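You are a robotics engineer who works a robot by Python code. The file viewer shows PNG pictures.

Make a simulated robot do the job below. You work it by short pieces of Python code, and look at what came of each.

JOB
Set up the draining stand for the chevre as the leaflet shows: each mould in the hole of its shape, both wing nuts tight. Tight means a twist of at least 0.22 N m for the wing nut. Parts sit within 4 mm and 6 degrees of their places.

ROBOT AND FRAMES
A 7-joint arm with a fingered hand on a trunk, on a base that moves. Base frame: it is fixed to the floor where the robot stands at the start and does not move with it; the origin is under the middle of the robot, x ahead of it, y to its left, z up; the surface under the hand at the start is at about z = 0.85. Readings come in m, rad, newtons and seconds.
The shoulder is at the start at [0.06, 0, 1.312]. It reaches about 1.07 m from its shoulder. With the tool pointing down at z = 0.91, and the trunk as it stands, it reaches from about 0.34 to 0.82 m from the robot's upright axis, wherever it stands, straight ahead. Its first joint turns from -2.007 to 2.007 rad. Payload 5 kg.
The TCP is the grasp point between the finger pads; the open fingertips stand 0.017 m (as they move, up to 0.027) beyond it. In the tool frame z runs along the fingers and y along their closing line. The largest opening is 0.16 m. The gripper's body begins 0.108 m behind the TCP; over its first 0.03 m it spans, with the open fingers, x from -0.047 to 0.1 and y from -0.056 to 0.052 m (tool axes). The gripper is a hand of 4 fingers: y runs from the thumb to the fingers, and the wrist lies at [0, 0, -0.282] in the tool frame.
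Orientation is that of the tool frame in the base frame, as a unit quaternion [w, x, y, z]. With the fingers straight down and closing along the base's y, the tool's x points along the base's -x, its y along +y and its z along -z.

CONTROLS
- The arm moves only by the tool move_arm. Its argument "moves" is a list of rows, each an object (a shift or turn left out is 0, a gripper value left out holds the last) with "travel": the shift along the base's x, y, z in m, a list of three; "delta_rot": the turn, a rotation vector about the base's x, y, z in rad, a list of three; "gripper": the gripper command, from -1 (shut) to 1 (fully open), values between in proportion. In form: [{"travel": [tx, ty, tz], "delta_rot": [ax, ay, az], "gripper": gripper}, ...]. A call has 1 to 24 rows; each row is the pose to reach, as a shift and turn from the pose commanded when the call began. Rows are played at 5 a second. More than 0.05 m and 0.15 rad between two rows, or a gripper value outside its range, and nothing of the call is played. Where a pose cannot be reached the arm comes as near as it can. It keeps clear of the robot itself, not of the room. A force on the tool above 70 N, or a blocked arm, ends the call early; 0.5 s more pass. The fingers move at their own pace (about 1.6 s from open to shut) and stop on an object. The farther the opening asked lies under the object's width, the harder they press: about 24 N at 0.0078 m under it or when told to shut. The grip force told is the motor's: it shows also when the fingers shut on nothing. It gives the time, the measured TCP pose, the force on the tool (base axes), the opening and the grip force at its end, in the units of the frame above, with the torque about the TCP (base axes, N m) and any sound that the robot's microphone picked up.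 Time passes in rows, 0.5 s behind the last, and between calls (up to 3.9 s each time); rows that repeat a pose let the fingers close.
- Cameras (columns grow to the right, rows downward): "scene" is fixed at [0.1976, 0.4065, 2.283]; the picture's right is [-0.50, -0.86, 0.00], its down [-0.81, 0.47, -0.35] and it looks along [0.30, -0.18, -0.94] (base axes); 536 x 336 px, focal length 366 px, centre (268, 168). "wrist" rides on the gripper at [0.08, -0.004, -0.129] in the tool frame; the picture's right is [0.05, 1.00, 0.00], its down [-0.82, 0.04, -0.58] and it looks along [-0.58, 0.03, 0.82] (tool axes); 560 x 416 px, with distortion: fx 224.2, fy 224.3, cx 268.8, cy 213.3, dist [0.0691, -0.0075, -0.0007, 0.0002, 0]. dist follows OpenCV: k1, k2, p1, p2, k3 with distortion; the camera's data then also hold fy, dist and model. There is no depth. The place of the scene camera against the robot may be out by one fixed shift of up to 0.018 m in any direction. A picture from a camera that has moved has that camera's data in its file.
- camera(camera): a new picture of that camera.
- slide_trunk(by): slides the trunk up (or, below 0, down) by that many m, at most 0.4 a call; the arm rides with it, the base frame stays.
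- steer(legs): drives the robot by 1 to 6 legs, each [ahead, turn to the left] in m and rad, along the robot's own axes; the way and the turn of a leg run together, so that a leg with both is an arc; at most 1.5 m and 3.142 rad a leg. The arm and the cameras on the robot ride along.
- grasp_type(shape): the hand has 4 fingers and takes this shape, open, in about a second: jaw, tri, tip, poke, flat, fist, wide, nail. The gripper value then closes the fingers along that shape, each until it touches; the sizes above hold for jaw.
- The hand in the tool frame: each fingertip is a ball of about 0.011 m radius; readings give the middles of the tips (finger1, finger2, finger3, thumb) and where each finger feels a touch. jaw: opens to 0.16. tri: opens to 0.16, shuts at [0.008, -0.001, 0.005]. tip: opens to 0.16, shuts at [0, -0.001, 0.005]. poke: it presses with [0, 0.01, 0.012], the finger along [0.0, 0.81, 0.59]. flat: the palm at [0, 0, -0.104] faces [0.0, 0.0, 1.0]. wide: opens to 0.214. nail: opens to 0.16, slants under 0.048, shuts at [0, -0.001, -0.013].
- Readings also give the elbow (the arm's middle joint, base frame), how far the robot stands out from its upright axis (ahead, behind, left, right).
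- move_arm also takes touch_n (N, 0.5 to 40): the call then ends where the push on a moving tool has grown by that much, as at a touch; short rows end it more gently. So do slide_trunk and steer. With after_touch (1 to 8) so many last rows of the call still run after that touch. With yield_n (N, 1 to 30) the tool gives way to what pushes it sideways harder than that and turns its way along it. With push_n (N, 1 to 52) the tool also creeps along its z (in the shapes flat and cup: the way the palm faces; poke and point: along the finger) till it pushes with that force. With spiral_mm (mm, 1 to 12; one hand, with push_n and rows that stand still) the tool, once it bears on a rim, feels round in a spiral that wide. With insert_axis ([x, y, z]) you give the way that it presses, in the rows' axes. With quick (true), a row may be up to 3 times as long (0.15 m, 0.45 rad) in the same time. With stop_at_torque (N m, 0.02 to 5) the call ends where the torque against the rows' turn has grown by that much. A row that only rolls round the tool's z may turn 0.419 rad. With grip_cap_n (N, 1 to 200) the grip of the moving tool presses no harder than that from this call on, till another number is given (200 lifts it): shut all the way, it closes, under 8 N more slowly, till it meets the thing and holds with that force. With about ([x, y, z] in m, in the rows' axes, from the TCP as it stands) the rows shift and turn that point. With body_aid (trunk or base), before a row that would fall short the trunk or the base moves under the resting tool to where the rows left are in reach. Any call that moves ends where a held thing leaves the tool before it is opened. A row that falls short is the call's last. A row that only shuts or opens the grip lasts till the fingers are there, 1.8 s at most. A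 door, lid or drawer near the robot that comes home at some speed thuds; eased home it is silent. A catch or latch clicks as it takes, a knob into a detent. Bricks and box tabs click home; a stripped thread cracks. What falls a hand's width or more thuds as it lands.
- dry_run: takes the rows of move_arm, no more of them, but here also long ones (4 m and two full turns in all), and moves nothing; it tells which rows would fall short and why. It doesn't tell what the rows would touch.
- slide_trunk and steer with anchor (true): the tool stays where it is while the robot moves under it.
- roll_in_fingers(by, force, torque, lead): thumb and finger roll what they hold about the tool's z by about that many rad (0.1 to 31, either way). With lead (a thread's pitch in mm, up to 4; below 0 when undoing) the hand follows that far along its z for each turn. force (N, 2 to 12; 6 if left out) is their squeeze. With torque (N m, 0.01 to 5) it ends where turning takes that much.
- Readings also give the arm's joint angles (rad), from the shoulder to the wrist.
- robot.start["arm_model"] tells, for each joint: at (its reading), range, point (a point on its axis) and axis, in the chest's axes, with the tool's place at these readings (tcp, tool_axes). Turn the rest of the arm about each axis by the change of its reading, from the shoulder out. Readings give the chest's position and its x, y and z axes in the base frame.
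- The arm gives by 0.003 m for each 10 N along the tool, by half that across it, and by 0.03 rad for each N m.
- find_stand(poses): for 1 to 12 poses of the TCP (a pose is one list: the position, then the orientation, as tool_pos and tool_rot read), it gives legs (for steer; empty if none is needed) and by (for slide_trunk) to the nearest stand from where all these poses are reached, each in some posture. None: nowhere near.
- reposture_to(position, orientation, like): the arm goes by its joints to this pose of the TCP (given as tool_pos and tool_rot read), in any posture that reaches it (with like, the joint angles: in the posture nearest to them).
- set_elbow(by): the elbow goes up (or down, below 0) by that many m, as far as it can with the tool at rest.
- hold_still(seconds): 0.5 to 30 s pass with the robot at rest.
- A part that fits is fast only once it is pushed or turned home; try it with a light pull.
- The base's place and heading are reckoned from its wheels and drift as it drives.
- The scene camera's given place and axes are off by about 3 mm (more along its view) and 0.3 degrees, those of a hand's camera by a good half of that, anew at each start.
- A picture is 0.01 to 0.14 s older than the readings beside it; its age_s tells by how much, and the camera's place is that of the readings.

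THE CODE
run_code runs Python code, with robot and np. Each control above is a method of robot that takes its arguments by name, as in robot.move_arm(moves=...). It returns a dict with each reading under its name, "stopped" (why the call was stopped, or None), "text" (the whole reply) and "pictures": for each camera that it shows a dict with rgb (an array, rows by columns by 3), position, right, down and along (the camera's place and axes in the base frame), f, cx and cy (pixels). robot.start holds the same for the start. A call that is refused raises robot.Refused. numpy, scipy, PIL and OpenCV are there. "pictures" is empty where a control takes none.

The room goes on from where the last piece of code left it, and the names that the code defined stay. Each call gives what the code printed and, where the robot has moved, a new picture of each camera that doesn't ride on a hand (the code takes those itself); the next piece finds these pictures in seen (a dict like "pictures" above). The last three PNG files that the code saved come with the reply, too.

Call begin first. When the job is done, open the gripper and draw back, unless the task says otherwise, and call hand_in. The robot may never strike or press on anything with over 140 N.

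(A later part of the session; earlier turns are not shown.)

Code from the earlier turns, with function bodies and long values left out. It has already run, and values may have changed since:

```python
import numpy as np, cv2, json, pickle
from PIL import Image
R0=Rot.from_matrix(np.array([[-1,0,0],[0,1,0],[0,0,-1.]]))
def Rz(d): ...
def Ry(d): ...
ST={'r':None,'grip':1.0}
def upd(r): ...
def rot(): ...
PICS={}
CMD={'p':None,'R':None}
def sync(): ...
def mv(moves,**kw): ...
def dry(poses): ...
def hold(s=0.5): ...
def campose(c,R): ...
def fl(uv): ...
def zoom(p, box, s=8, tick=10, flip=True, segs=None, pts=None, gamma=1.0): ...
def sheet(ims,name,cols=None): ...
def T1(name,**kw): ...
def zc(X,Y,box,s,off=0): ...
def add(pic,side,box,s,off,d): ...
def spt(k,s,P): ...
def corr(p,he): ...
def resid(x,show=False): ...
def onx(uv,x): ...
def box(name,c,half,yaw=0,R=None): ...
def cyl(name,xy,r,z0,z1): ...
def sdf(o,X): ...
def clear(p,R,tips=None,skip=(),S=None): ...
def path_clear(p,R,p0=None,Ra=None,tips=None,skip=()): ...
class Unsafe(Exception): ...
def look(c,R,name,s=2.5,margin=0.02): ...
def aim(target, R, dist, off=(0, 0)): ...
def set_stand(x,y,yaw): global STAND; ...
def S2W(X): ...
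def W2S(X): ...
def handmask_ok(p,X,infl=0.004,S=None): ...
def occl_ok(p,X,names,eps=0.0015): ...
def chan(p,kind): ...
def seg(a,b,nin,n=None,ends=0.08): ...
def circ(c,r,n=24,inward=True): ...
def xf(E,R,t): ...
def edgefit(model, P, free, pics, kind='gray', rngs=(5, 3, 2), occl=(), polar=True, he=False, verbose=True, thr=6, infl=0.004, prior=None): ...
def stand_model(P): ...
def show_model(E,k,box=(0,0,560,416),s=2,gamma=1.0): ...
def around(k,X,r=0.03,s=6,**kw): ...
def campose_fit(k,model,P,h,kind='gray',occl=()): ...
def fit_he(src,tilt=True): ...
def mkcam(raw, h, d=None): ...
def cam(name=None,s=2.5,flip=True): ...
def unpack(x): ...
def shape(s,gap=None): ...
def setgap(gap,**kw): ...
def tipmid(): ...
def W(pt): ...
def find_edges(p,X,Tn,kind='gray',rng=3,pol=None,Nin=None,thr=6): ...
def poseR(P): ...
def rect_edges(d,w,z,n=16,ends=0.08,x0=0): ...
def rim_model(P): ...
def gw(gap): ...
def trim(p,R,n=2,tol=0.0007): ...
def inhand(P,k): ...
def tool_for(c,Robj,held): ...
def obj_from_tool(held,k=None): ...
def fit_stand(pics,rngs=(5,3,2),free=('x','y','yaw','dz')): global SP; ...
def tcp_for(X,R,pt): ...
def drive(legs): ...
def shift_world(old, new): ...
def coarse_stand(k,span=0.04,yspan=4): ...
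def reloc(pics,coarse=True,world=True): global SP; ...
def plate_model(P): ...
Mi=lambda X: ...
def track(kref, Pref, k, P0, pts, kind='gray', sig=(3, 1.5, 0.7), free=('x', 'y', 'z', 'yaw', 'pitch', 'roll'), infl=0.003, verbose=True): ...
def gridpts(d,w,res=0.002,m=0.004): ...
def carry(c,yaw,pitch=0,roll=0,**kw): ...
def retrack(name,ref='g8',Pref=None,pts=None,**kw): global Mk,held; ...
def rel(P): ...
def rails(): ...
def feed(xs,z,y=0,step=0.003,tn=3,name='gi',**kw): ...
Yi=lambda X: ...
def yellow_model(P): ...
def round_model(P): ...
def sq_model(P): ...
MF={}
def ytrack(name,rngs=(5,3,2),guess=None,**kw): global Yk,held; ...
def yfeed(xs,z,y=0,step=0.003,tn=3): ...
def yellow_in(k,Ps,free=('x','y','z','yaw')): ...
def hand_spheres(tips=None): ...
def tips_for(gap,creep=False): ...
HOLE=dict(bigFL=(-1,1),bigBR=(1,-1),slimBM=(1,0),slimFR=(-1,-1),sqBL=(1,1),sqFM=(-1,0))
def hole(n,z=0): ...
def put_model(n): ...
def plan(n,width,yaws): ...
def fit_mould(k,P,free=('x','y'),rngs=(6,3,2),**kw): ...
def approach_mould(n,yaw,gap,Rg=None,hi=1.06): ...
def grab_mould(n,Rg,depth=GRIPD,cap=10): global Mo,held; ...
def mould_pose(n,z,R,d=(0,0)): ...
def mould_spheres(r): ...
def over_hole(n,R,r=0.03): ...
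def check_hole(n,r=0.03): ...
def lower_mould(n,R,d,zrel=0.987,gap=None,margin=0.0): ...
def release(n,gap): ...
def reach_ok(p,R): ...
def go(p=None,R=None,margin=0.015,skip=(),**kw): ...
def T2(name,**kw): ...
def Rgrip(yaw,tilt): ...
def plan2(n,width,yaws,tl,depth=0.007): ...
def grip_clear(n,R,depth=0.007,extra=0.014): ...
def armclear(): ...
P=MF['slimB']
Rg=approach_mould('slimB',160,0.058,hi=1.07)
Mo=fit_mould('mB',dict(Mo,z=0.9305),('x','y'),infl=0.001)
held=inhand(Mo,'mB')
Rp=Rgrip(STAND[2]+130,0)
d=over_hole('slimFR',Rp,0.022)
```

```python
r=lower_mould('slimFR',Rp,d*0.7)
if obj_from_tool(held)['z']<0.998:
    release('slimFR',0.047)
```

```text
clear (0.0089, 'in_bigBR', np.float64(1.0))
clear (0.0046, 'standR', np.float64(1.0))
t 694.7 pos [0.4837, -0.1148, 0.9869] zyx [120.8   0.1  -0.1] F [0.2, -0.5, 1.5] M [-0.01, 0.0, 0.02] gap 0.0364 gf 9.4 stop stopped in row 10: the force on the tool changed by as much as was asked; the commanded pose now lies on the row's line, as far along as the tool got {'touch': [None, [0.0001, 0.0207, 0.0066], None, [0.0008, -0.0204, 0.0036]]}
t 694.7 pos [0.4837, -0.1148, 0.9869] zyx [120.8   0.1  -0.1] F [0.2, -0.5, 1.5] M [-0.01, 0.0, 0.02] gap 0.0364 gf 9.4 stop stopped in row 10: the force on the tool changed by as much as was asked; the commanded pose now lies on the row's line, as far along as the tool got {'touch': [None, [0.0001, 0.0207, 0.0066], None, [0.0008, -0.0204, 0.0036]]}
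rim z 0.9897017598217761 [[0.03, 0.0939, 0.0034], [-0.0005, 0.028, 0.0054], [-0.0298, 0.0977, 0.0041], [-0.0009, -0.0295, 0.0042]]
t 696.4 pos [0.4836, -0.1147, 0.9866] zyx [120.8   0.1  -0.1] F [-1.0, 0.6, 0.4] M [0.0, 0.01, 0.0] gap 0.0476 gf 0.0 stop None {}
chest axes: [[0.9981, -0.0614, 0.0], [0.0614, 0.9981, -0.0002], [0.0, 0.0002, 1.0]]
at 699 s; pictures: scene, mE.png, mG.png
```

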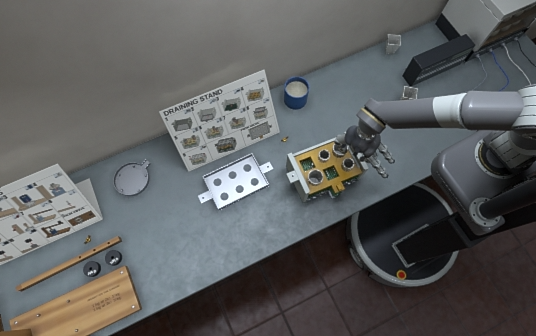

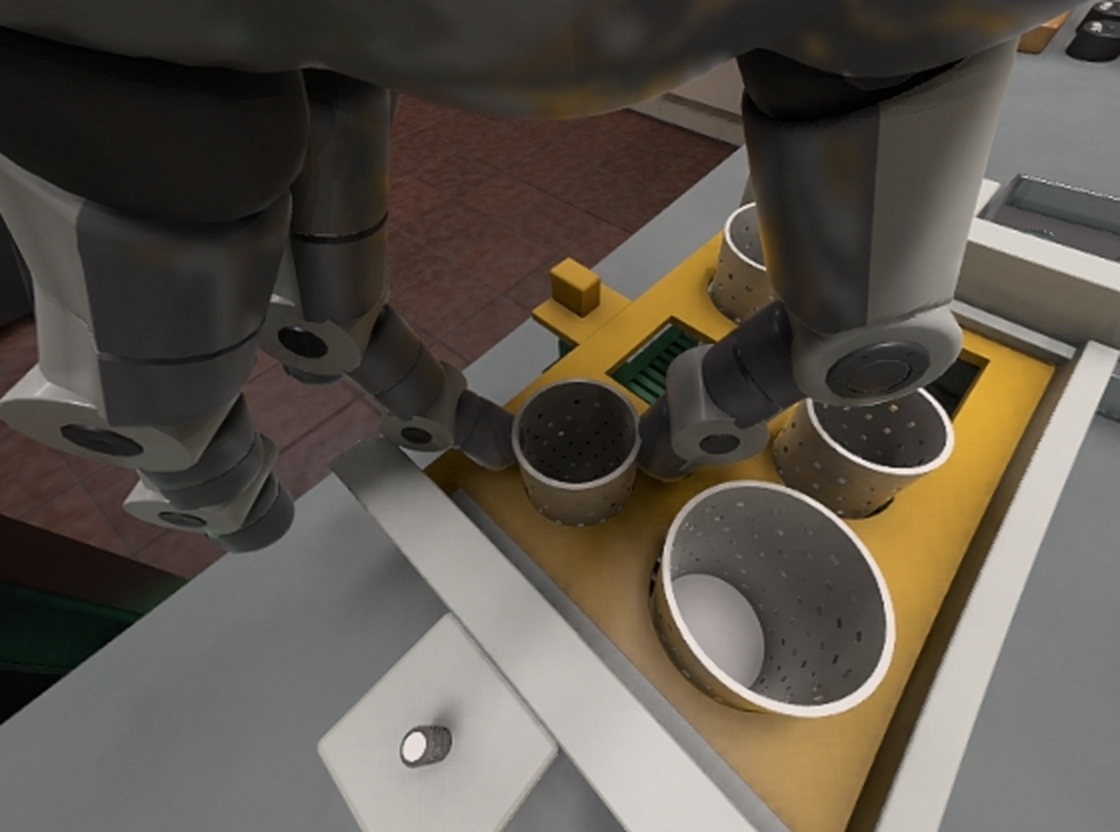

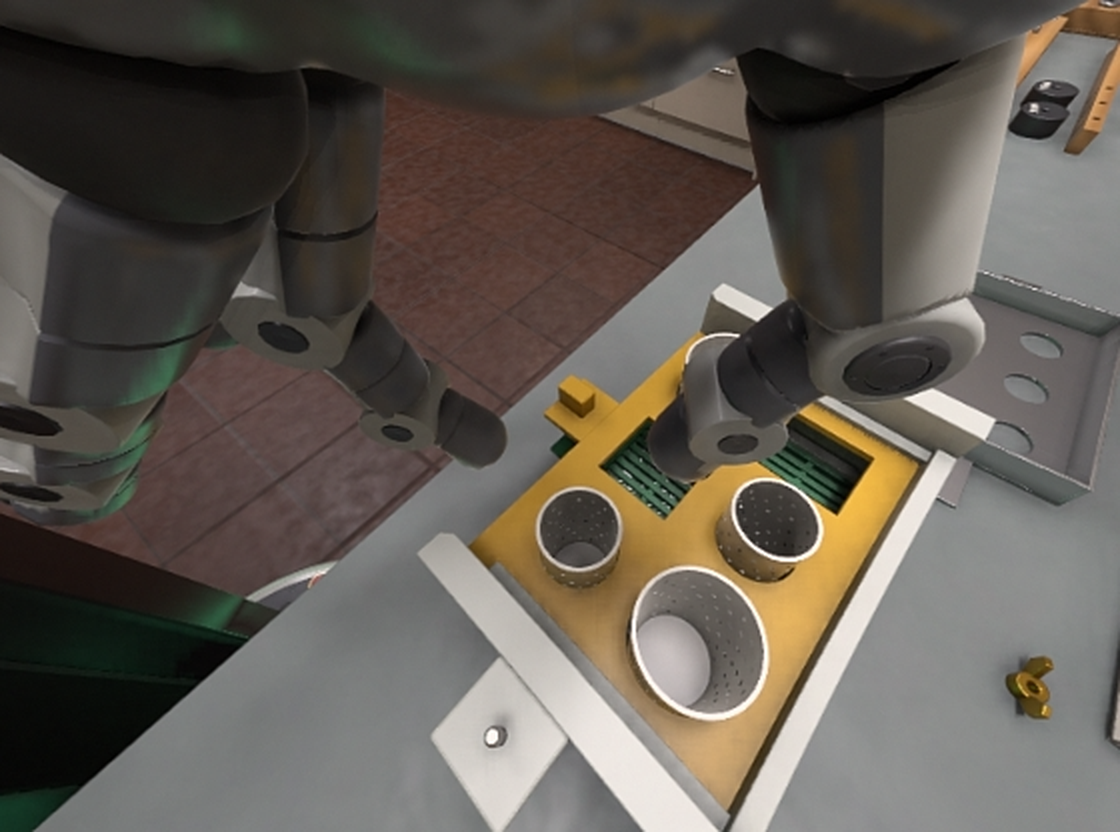

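```python
go([0.55,-0.35,1.13],Rz(150)*R0,quiet=True)
setgap(0.070)
Rg=Rgrip(MF['sqB']['yaw']+180,27);print(grip_clear('sqB',Rg,0.006))
go([0.76,-0.58,1.12],Rg,quiet=True);armclear()
Rg=approach_mould('sqB',None,0.070,Rg=Rg,hi=1.06);armclear()
```

```text
(0.02, 'wall')
elbow [ 0.3964 -0.3627  1.629 ] arm clear 0.211 wall
{'x': 0.8723, 'y': -0.6677, 'yaw': -37.8184} 
   [('mA', 30, 0.22)]
[-0.134, 0.918, -0.422, 1.669, 0.473, 0.236, 1.543]
elbow [ 0.5378 -0.4419  1.5086] arm clear 0.095 wall
at 708 s; pictures: scene, z1.png
```

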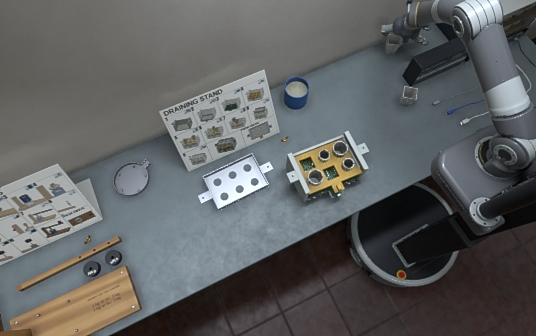

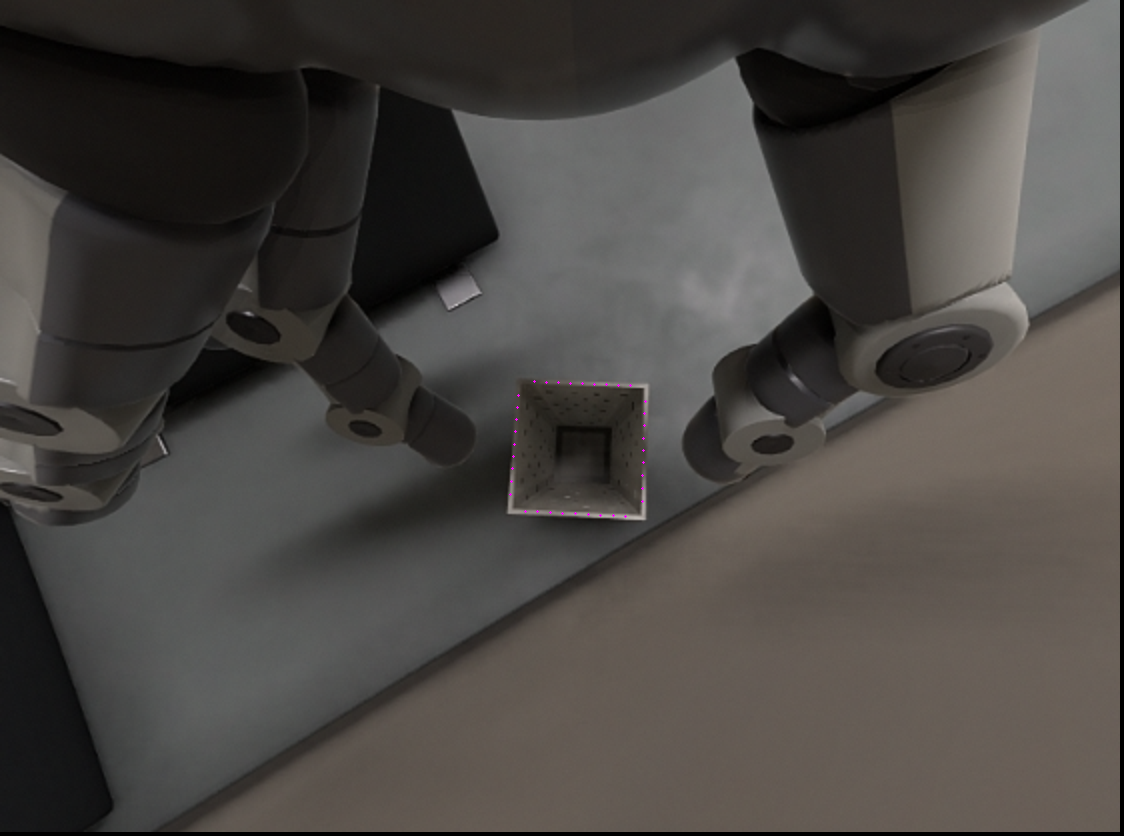

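```python
grab_mould('sqB',Rg,depth=0.0065)
Image.open('z1.png').save('z2.png')
Mo=fit_mould('mB',dict(Mo,z=0.9305),('x','y','yaw'),infl=0.001);held=inhand(Mo,'mB');print(held[0])
go(CMD['p']+[-0.015,0.005,0.14],quiet=True,step=0.02,margin=0.005);armclear()
go([0.75,-0.45,1.11],quiet=True,step=0.025)
Rp=Rz(STAND[2]+90)*held[1].inv();print((Rp*R0.inv()).as_euler('ZYX',degrees=True))
go([0.68,-0.25,1.11],Rp,quiet=True,rstep=0.08);armclear()
d=over_hole('sqBL',Rp,0.03);armclear()
```

```text
t 713.1 pos [0.8708, -0.6662, 0.9284] zyx [139.1 -21.1 -17.3] F [-0.4, -0.6, 0.0] M [0.01, 0.02, 0.03] gap 0.0496 gf 10.1 stop None {'touch': [None, [-0.0003, 0.0261, 0.0053], None, [0.0005, -0.0292, 0.0037]]}
[[0.0296, 0.1028, 0.0015], [0.0002, 0.0342, 0.0063], [-0.0289, 0.1036, 0.0003], [0.0002, -0.0387, 0.004]]
{'x': 0.8728, 'y': -0.6674, 'z': 0.9331, 'yaw': -37.4601} 
   [('mB', 19, 0.06)]
held [ 0.0042 -0.0003 -0.0031]
t 715.0 pos [0.8695, -0.6651, 0.953] zyx [138.9 -21.  -17.5] F [0.3, 0.2, -0.9] M [0.0, -0.01, 0.04] gap 0.0496 gf 9.9 stop None {'touch': [None, [0.0005, 0.0266, 0.0053], None, [0.0005, -0.0293, 0.0032]]}
{'x': 0.8733, 'y': -0.6673, 'yaw': -37.4464} 
   [('mB', 18, 0.11)]
[ 0.0033 -0.0006 -0.0007]
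elbow [ 0.4825 -0.4111  1.5736] arm clear 0.111 wall
[-99.452   26.9996  -0.0507]
elbow [ 0.4033 -0.5155  1.6292] arm clear 0.226 wall
t 732.4 pos [0.5728, 0.0082, 1.0718] zyx [-98.6  -3.9  27. ] F [0.2, -1.0, 0.0] M [-0.02, -0.02, 0.01] gap 0.0494 gf 10.3 stop None {'touch': [None, [-0.0007, 0.0261, 0.0048], None, [0.0016, -0.0289, 0.0035]]}
{'x': 0.5275, 'y': -0.0517, 'yaw': -9.3143} 
   [('mD', 43, 0.25)]
hole seen - model [-0.0002 -0.0002]  hole seen - mould bottom [-0.     -0.0013] obj {'x': np.float64(0.5726), 'y': np.float64(0.0109), 'z': np.float64(1.0739), 'yaw': np.float64(80.8246), 'pitch': np.float64(-0.2101), 'roll': np.float64(0.3955)} holder yaw -9.31
elbow [ 0.4173 -0.3526  1.6097] arm clear 0.252 studR
at 732 s; pictures: scene, z2.png, z1.png
```

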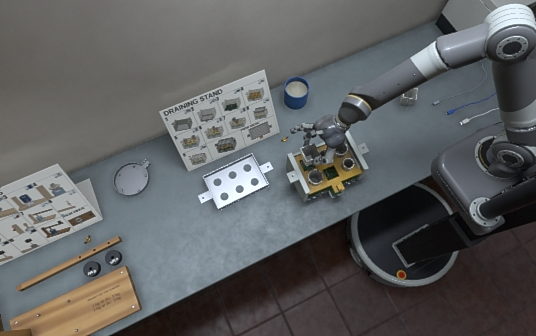

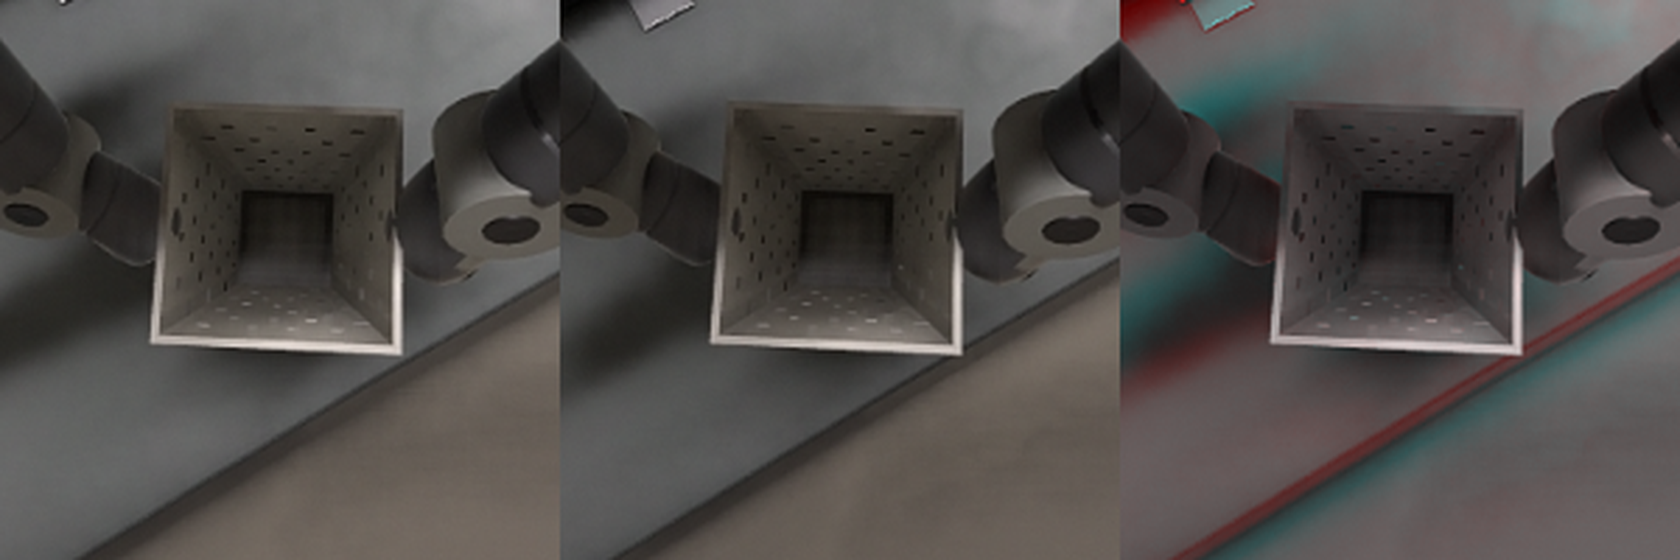

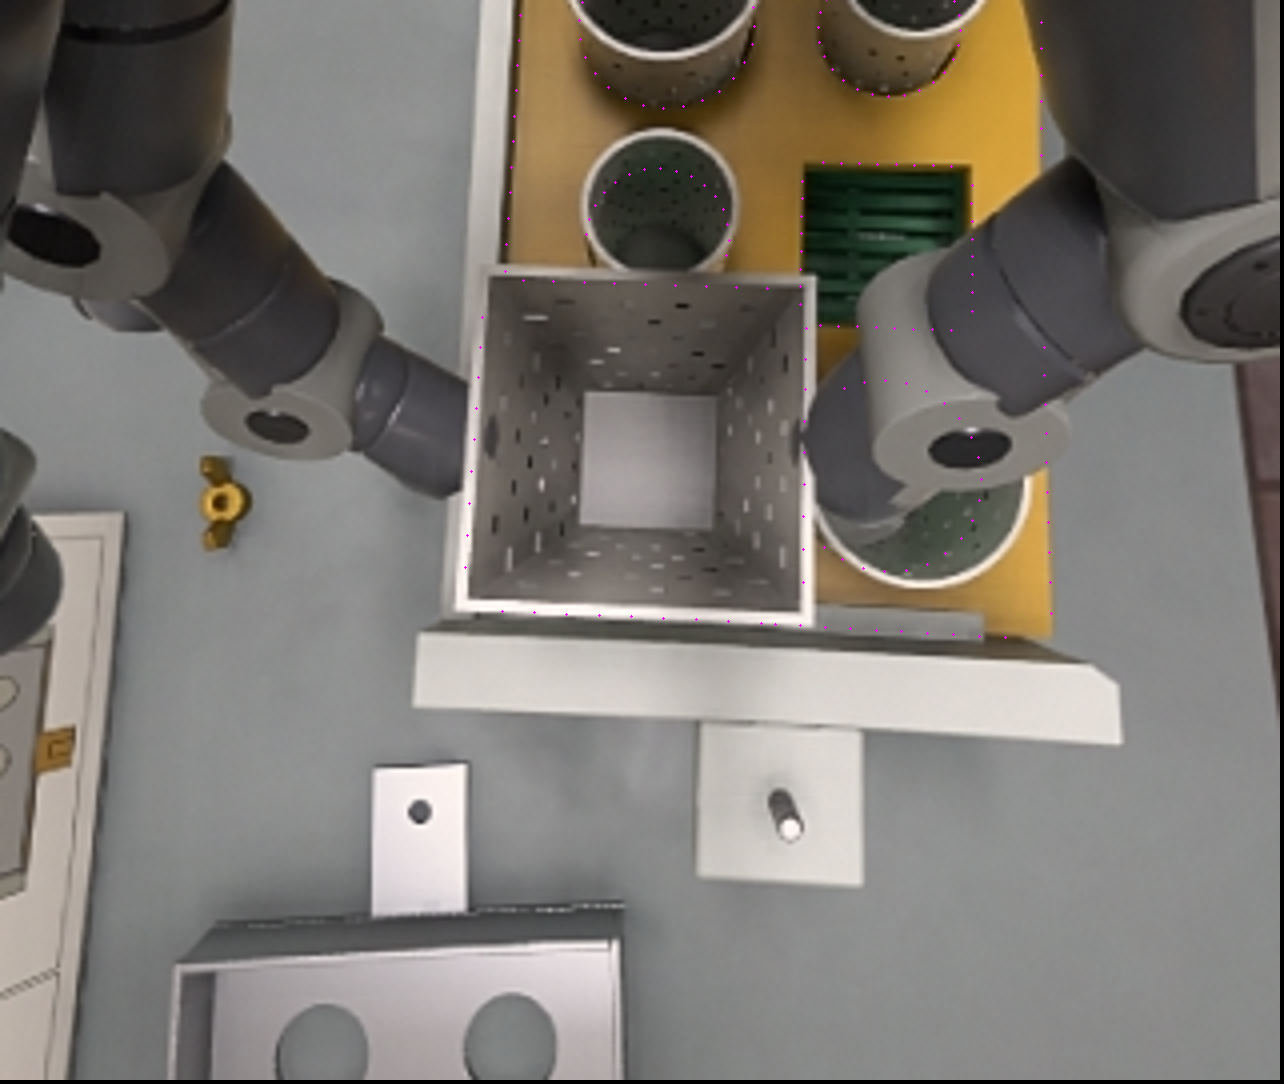

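```python
r=lower_mould('sqBL',Rp,np.array([0,-0.0005]),zrel=1.011)
if obj_from_tool(held)['z']<1.02:
    release('sqBL',0.062)
```

```text
clear (0.0055, 'in_bigFL', np.float64(1.0))
clear (0.0015, 'in_bigFL', np.float64(1.0))
t 737.4 pos [0.574, 0.0059, 1.01] zyx [-98.3  -4.3  26.6] F [-0.5, 0.6, 0.2] M [0.01, 0.01, -0.01] gap 0.0494 gf 9.9 stop None {'touch': [None, [0.0004, 0.0265, 0.0046], None, [0.0, -0.03, 0.0043]]}
rim z 1.0120955423690188 [[0.0299, 0.0944, 0.004], [0.0002, 0.0342, 0.0063], [-0.0302, 0.0938, 0.0037], [0.0002, -0.0387, 0.004]]
t 739.0 pos [0.574, 0.0059, 1.0098] zyx [-98.4  -4.5  26.6] F [0.3, 0.3, -0.5] M [0.02, 0.0, -0.07] gap 0.0624 gf 0.0 stop None {}
chest axes: [[0.9981, -0.0614, -0.0001], [0.0614, 0.9981, -0.0002], [0.0001, 0.0002, 1.0]]
at 741 s; pictures: scene, mE.png, mG.png
```

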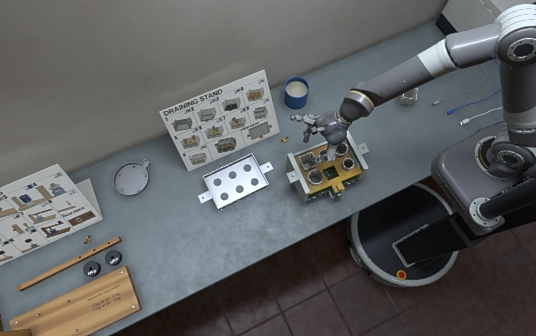

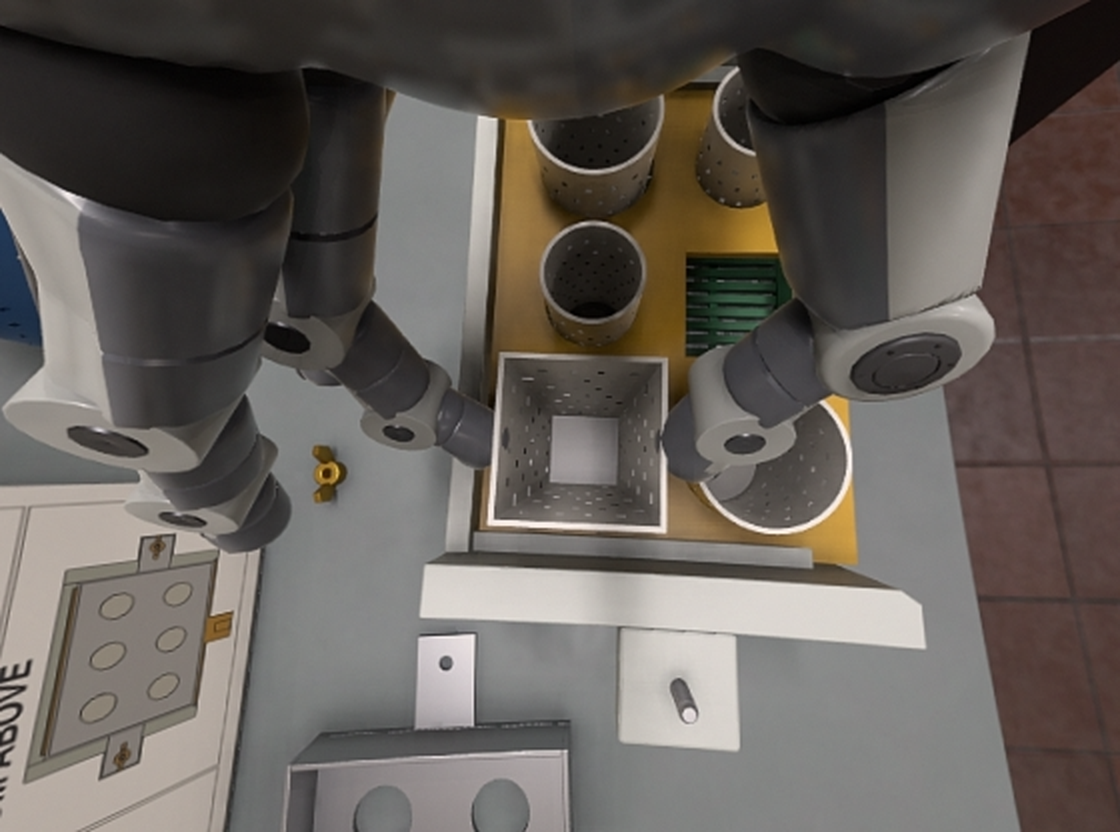

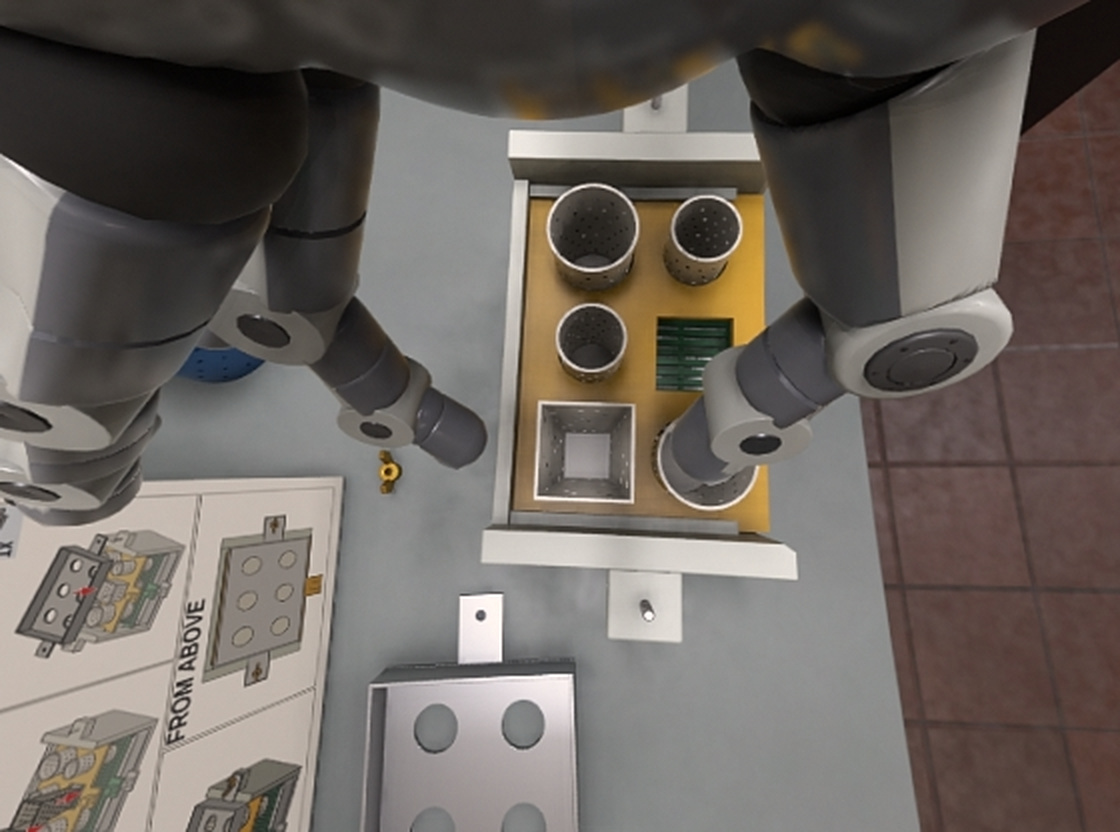

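```python
go([0.60,-0.3,1.12],Rz(-70)*R0,quiet=True)
Rg=approach_mould('sqA',MF['sqA']['yaw']+90,0.072,hi=1.08);armclear()
grab_mould('sqA',Rg,depth=0.0065)
Image.open('z1.png').save('z2.png')
Mo=fit_mould('mB',dict(Mo,z=0.9305),('x','y','yaw'),infl=0.001);held=inhand(Mo,'mB');print(held[0])
go(CMD['p']+[0,0,0.15],quiet=True,step=0.02,margin=0.005)
Rp=Rz(STAND[2]-180)*held[1].inv();print((Rp*R0.inv()).as_euler('ZYX',degrees=True))
d=over_hole('sqFM',Rp,0.03);armclear()
print([(z,round(min(clear(mould_pose('sqFM',z,Rp),Rp).values()),4)) for z in(1.012,1.010,1.008,1.006)])
```

```text
{'x': 0.6188, 'y': -0.5531, 'yaw': -134.8883} 
   [('mA', 23, 0.03)]
[0.356, 0.578, 0.194, 2.199, -0.4, 0.443, -0.888]
elbow [ 0.4321 -0.5425  1.6085] arm clear 0.2 control
t 753.6 pos [0.6182, -0.5529, 0.9293] zyx [-44.8   0.3   0.1] F [-0.9, 0.2, 0.5] M [-0.04, -0.04, -0.02] gap 0.049 gf 9.6 stop None {'touch': [None, [-0.0002, 0.0269, 0.0052], None, [0.0, -0.0281, 0.0027]]}
[[0.0304, 0.1044, -0.0002], [0.0007, 0.0352, 0.0057], [-0.0299, 0.1056, -0.0011], [0.0006, -0.0381, 0.0035]]
{'x': 0.6202, 'y': -0.5532, 'z': 0.9275, 'yaw': -134.7816} 
   [('mB', 18, 0.03)]
held [-0.0016  0.0012  0.0017]
t 755.7 pos [0.619, -0.5517, 0.9548] zyx [-44.8   0.3   0.1] F [0.3, 1.2, -0.5] M [-0.04, 0.02, -0.01] gap 0.049 gf 10.0 stop None {'touch': [None, [-0.0004, 0.0267, 0.0046], None, [-0.0002, -0.0287, 0.0027]]}
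{'x': 0.6189, 'y': -0.5528, 'yaw': -134.6059} 
   [('mB', 16, 0.1)]
[-0.0004  0.0006 -0.0012]
[-99.407    0.318   -0.1311]
t 766.2 pos [0.4947, -0.0454, 1.0757] zyx [-99.7   0.2   0.3] F [-0.3, -0.1, 0.7] M [-0.03, -0.03, 0.01] gap 0.049 gf 10.3 stop None {'touch': [None, [-0.0001, 0.0274, 0.0042], None, [0.0004, -0.0264, 0.0028]]}
{'x': 0.5277, 'y': -0.0516, 'yaw': -8.9551} 
   [('mD', 47, 0.26)]
hole seen - model [-0.0001 -0.0003]  hole seen - mould bottom [-0.0009 -0.0003] obj {'x': np.float64(0.4952), 'y': np.float64(-0.0459), 'z': np.float64(1.0769), 'yaw': np.float64(170.5557), 'pitch': np.float64(-0.132), 'roll': np.float64(0.0957)} holder yaw -8.96
elbow [ 0.3765 -0.3128  1.623 ] arm clear 0.295 in_bigFL
[(1.012, 0.0072), (1.01, 0.0059), (1.008, 0.0044), (1.006, 0.0029)]
at 766 s; pictures: scene, z2.png, z1.png
```

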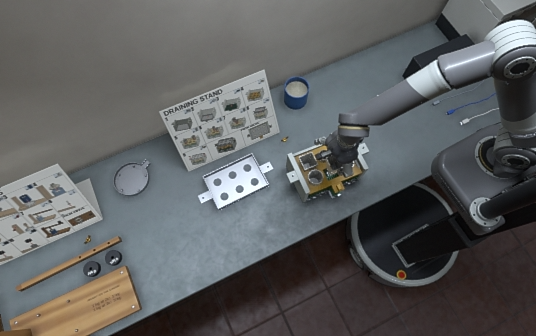

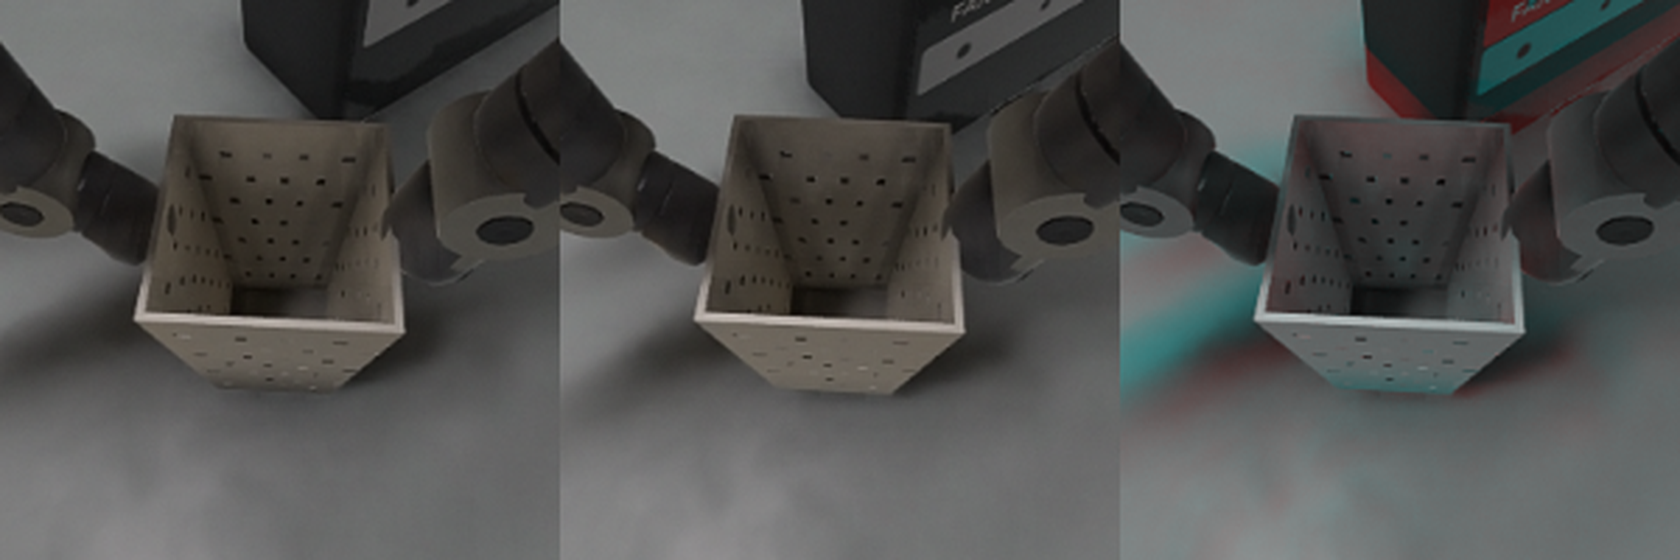

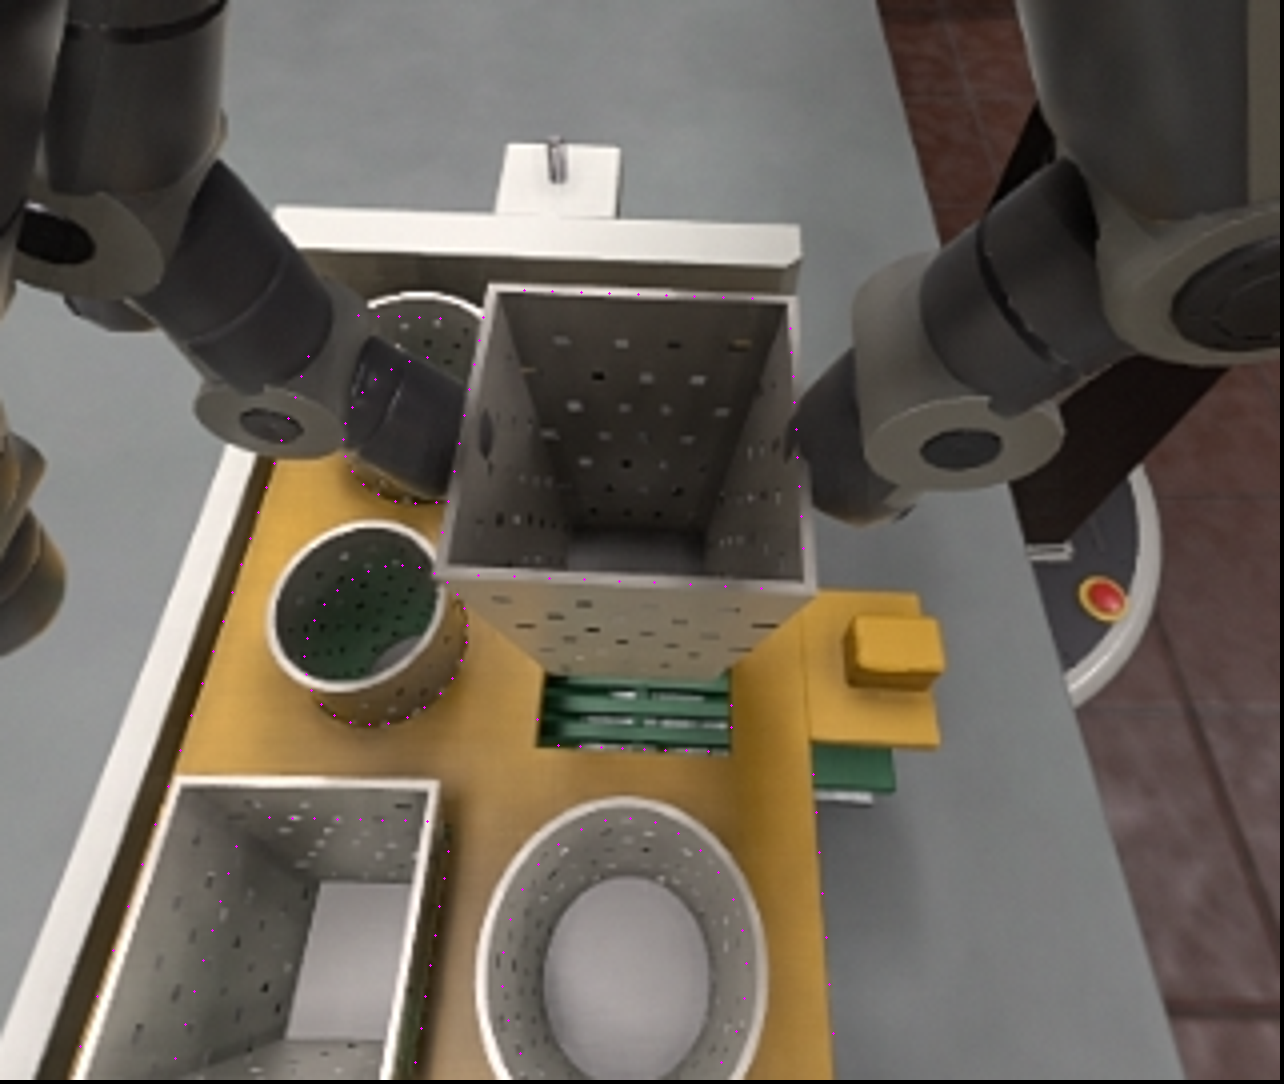

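```python
r=lower_mould('sqFM',Rp,np.array([-0.0002,-0.0003]),zrel=1.009)
if obj_from_tool(held)['z']<1.02:
    release('sqFM',0.061)
    go(CMD['p']+[0,0,0.03],quiet=True)
    shape('wide');mv([{'gripper':1}]*2)
    R=Rz(-80)*Ry(15)*R0
    look(aim(S2W([-0.005,0,0.98]),R,0.28,(0,-0.05)),R,'s14',0,margin=0.04)
    R=Rz(-9)*Ry(12)*R0
    look(aim(S2W([-0.005,0,0.98]),R,0.27,(0,-0.06)),R,'s15',2.5,margin=0.04)
    def check_moulds(pics):
        Ps=fit_stand(pics);G=Rz(Ps['yaw'])
        for n in HOLE:
            c=hole(n,0.990)
            P=dict(x=c[0],y=c[1],z=0.990,yaw=STAND[2],pitch=0,roll=0,**({'a':0.0541} if 'sq' in n else {'r':0.0271 if 'big' in n else 0.020}))
            P=fit_mould(pics,P,('x','y','z','pitch','roll')+(('yaw',) if 'sq' in n else ()),rngs=(4,2),verbose=False)
            i,j=HOLE[n]
            print(n,'off mm',np.round((G.inv().apply([P['x']-Ps['x'],P['y']-Ps['y'],P['z']])-[-0.005+0.034*i,0.068*j,0.990])*1000,1),'tilt',round(P['pitch'],1),round(P['roll'],1),'yaw',round(P['yaw']-Ps['yaw'],1))
        return Ps
    Ps=check_moulds(['s14','s15'])
```

```text
clear (0.0081, 'in_sqBL', np.float64(1.0))
clear (0.0053, 'in_slimBM', np.float64(1.0))
t 771.7 pos [0.4936, -0.0484, 1.0071] zyx [-99.7   0.1   0.3] F [0.1, 0.1, -0.6] M [-0.03, 0.02, 0.02] gap 0.0485 gf 9.6 stop None {'touch': [None, [-0.0004, 0.0266, 0.006], None, [0.0005, -0.0264, 0.0029]]}
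rim z 1.00829947884686 [[0.0301, 0.095, 0.0049], [0.0007, 0.0352, 0.0057], [-0.0299, 0.0949, 0.005], [0.0006, -0.0381, 0.0035]]
t 773.6 pos [0.4936, -0.0482, 1.0071] zyx [-99.7   0.1   0.3] F [0.4, 0.2, 0.1] M [0.05, -0.02, 0.0] gap 0.0616 gf 0.0 stop None {}
chest axes: [[0.9981, -0.0614, 0.0], [0.0614, 0.9981, -0.0002], [0.0001, 0.0002, 1.0]]
t 780.1 pos [0.5236, -0.0503, 1.1164] zyx [-80.1   2.2  14.9] F [-0.1, -0.8, -0.3] M [-0.03, -0.02, 0.03] gap 0.2142 gf 0.0 stop None {}
   err [-0.0006  0.0038 -0.0018] 0.008
{'x': 0.532, 'y': -0.0525, 'yaw': -9.5062, 'dz': -0.0003} 
   [('s14', 192, 0.75), ('s15', 200, 0.35)]
bigFL off mm [ 0.1 -0.3  2.1] tilt -2.2 -2.6 yaw 0.3
bigBR off mm [ 1.6 -0.3  1.1] tilt 0.5 0.5 yaw 0.3
slimBM off mm [ 0.2 -0.1  2. ] tilt 0.7 0.3 yaw 0.3
slimFR off mm [ 1.1 -0.9  2.5] tilt -0.4 1.4 yaw 0.3
sqBL off mm [ 0.6 -1.7  4.3] tilt 0.5 -1.9 yaw 0.6
sqFM off mm [-0.8 -1.8  4.1] tilt 3.6 2.6 yaw 0.6
at 784 s; pictures: scene, mE.png, mG.png, s15.png
```

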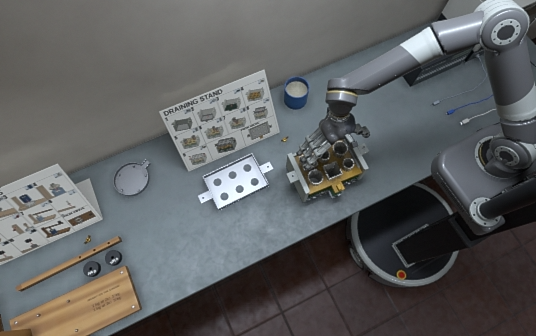

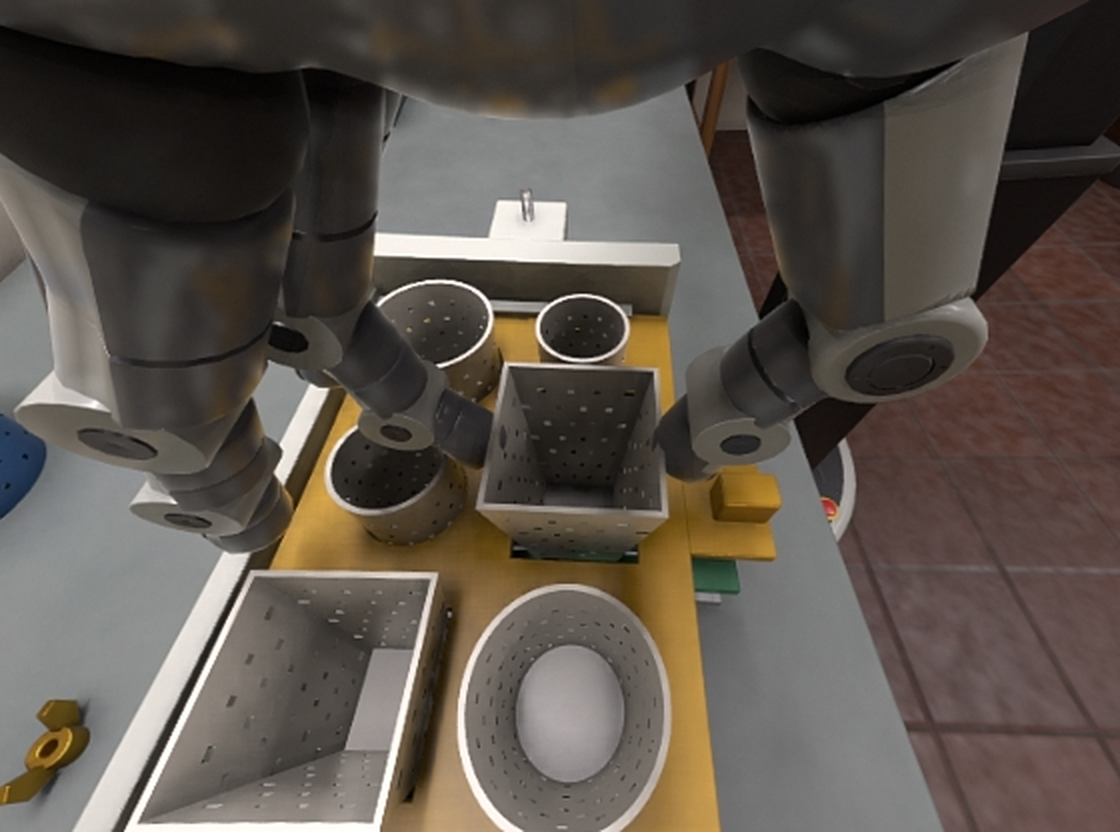

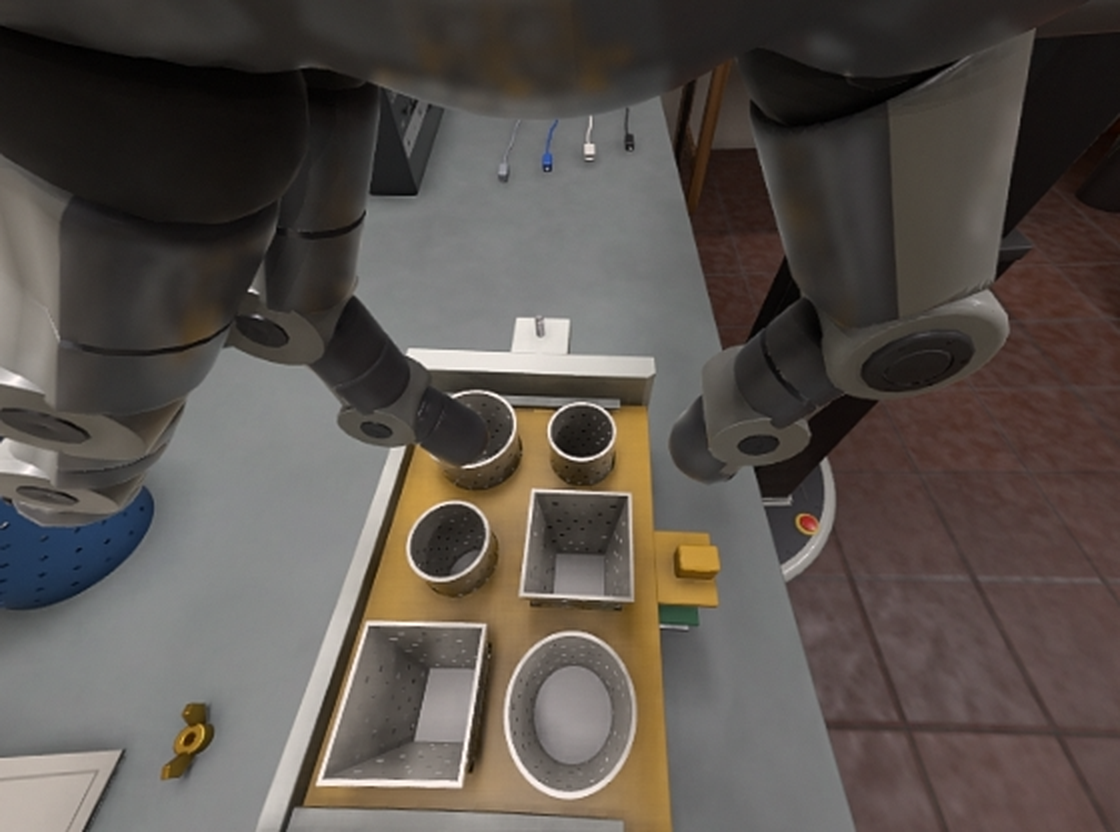

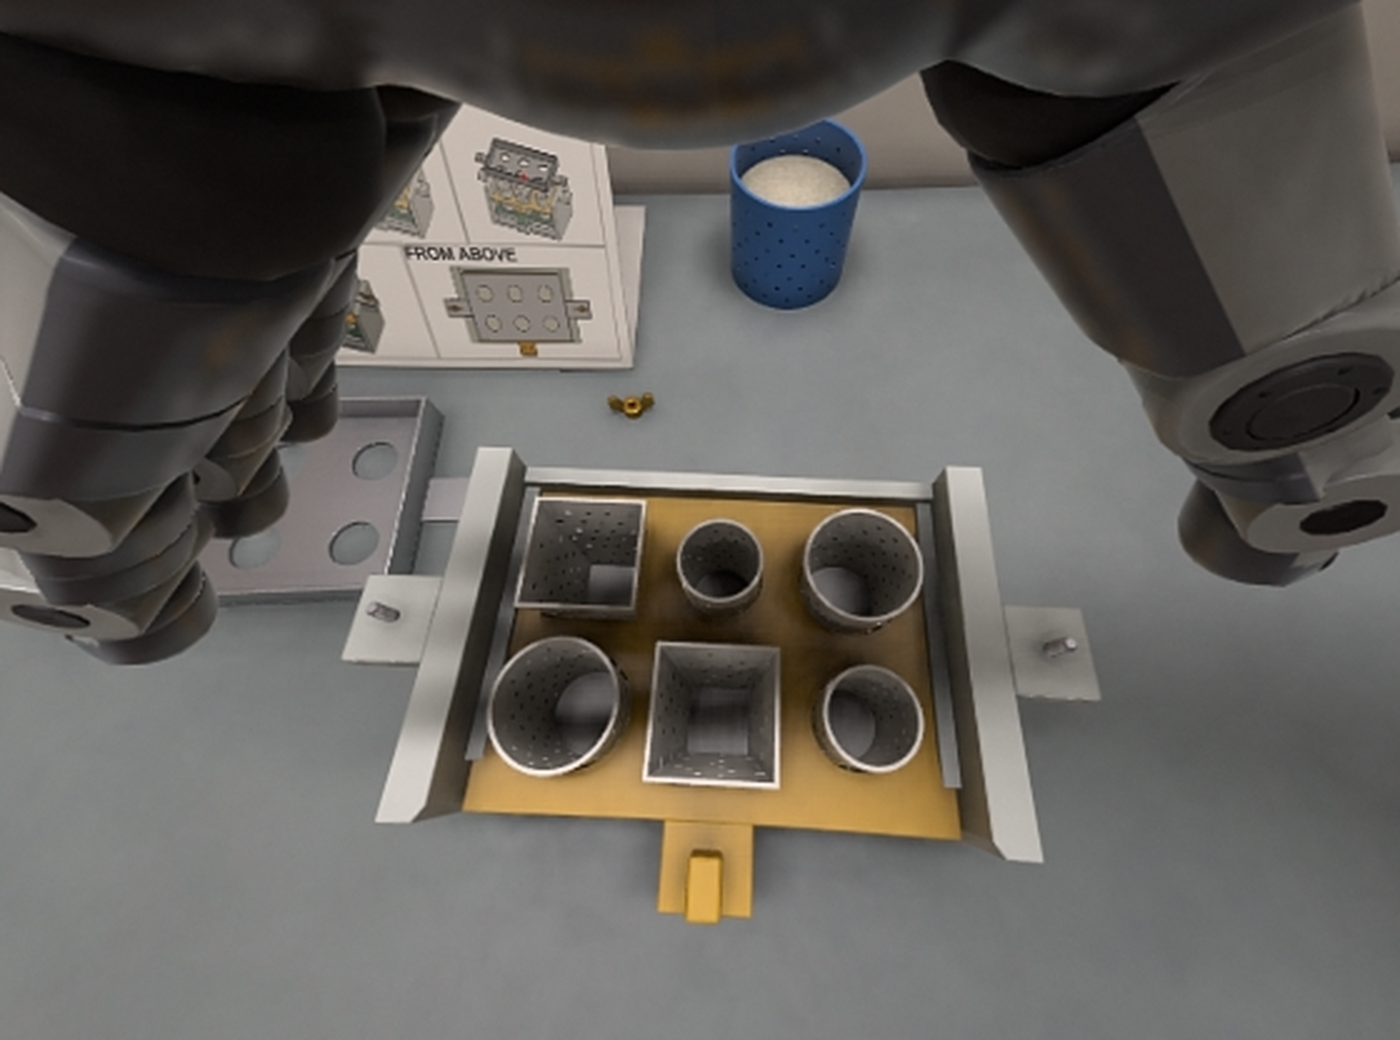

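```python
go([0.60,-0.42,1.22],Rz(-4)*R0,quiet=True);armclear()
drive([[-0.2,0],[0,1.60],[0.60,0],[0,-1.61]])
R=Rz(-9)*Ry(10)*R0
look(aim(S2W([-0.005,0,0.98]),R,0.31,(0,-0.06)),R,'s16',0,margin=0.04)
R=Rz(-60)*Ry(10)*R0
look(aim(S2W([-0.005,0,0.98]),R,0.29,(0,-0.06)),R,'s17',0,margin=0.04)
reloc(['s16','s17']);Rst=Rz(STAND[2])
for k in('s16','s17'): fit_stand([k])
R=Rz(STAND[2]-90)*Ry(-50)*R0
c=S2W([-0.02,0.40,1.01]);p=campose(c,R);print(p,clear(p,R)['standearL'],reach_ok(p+[0,0,0.1],R))
go(p+[0,0,0.12],R,quiet=True)
look(c,R,'s18',0,margin=0.03);armclear()
sheet([zoom(PICS['s18'],(190,150,380,260),8,tick=0,gamma=0.8)],'z1.png')
```

```text
elbow [ 0.2503 -0.452   1.6874] arm clear 0.277 wall
base [-0.0305, 0.1511, -0.069] stop None tool [0.4208, 0.1704, 1.2217] [0.506, 0.302, 0.345, 0.345]
coarse [7722.373    0.002   -0.019   -1.   ]
{'x': 0.5339, 'y': -0.0706, 'yaw': -10.0841, 'dz': -0.0003} 
   [('s16', 199, 0.11), ('s17', 200, 0.09)]
stand [  0.5339  -0.0706 -10.0841] change [ 0.002  -0.0176 -0.8879]
{'x': 0.534, 'y': -0.0706, 'yaw': -9.9754, 'dz': -0.0006} 
   [('s16', 200, 0.09)]
{'x': 0.5337, 'y': -0.0705, 'yaw': -10.1705, 'dz': -0.0001} 
   [('s17', 200, 0.07)]
[0.5618 0.1781 0.9884] 0.10801286203351046 (True, 'every row is in reach')
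elbow [0.3605 0.2683 1.4574] arm clear 0.213 lid
at 809 s; pictures: scene, z1.png
```

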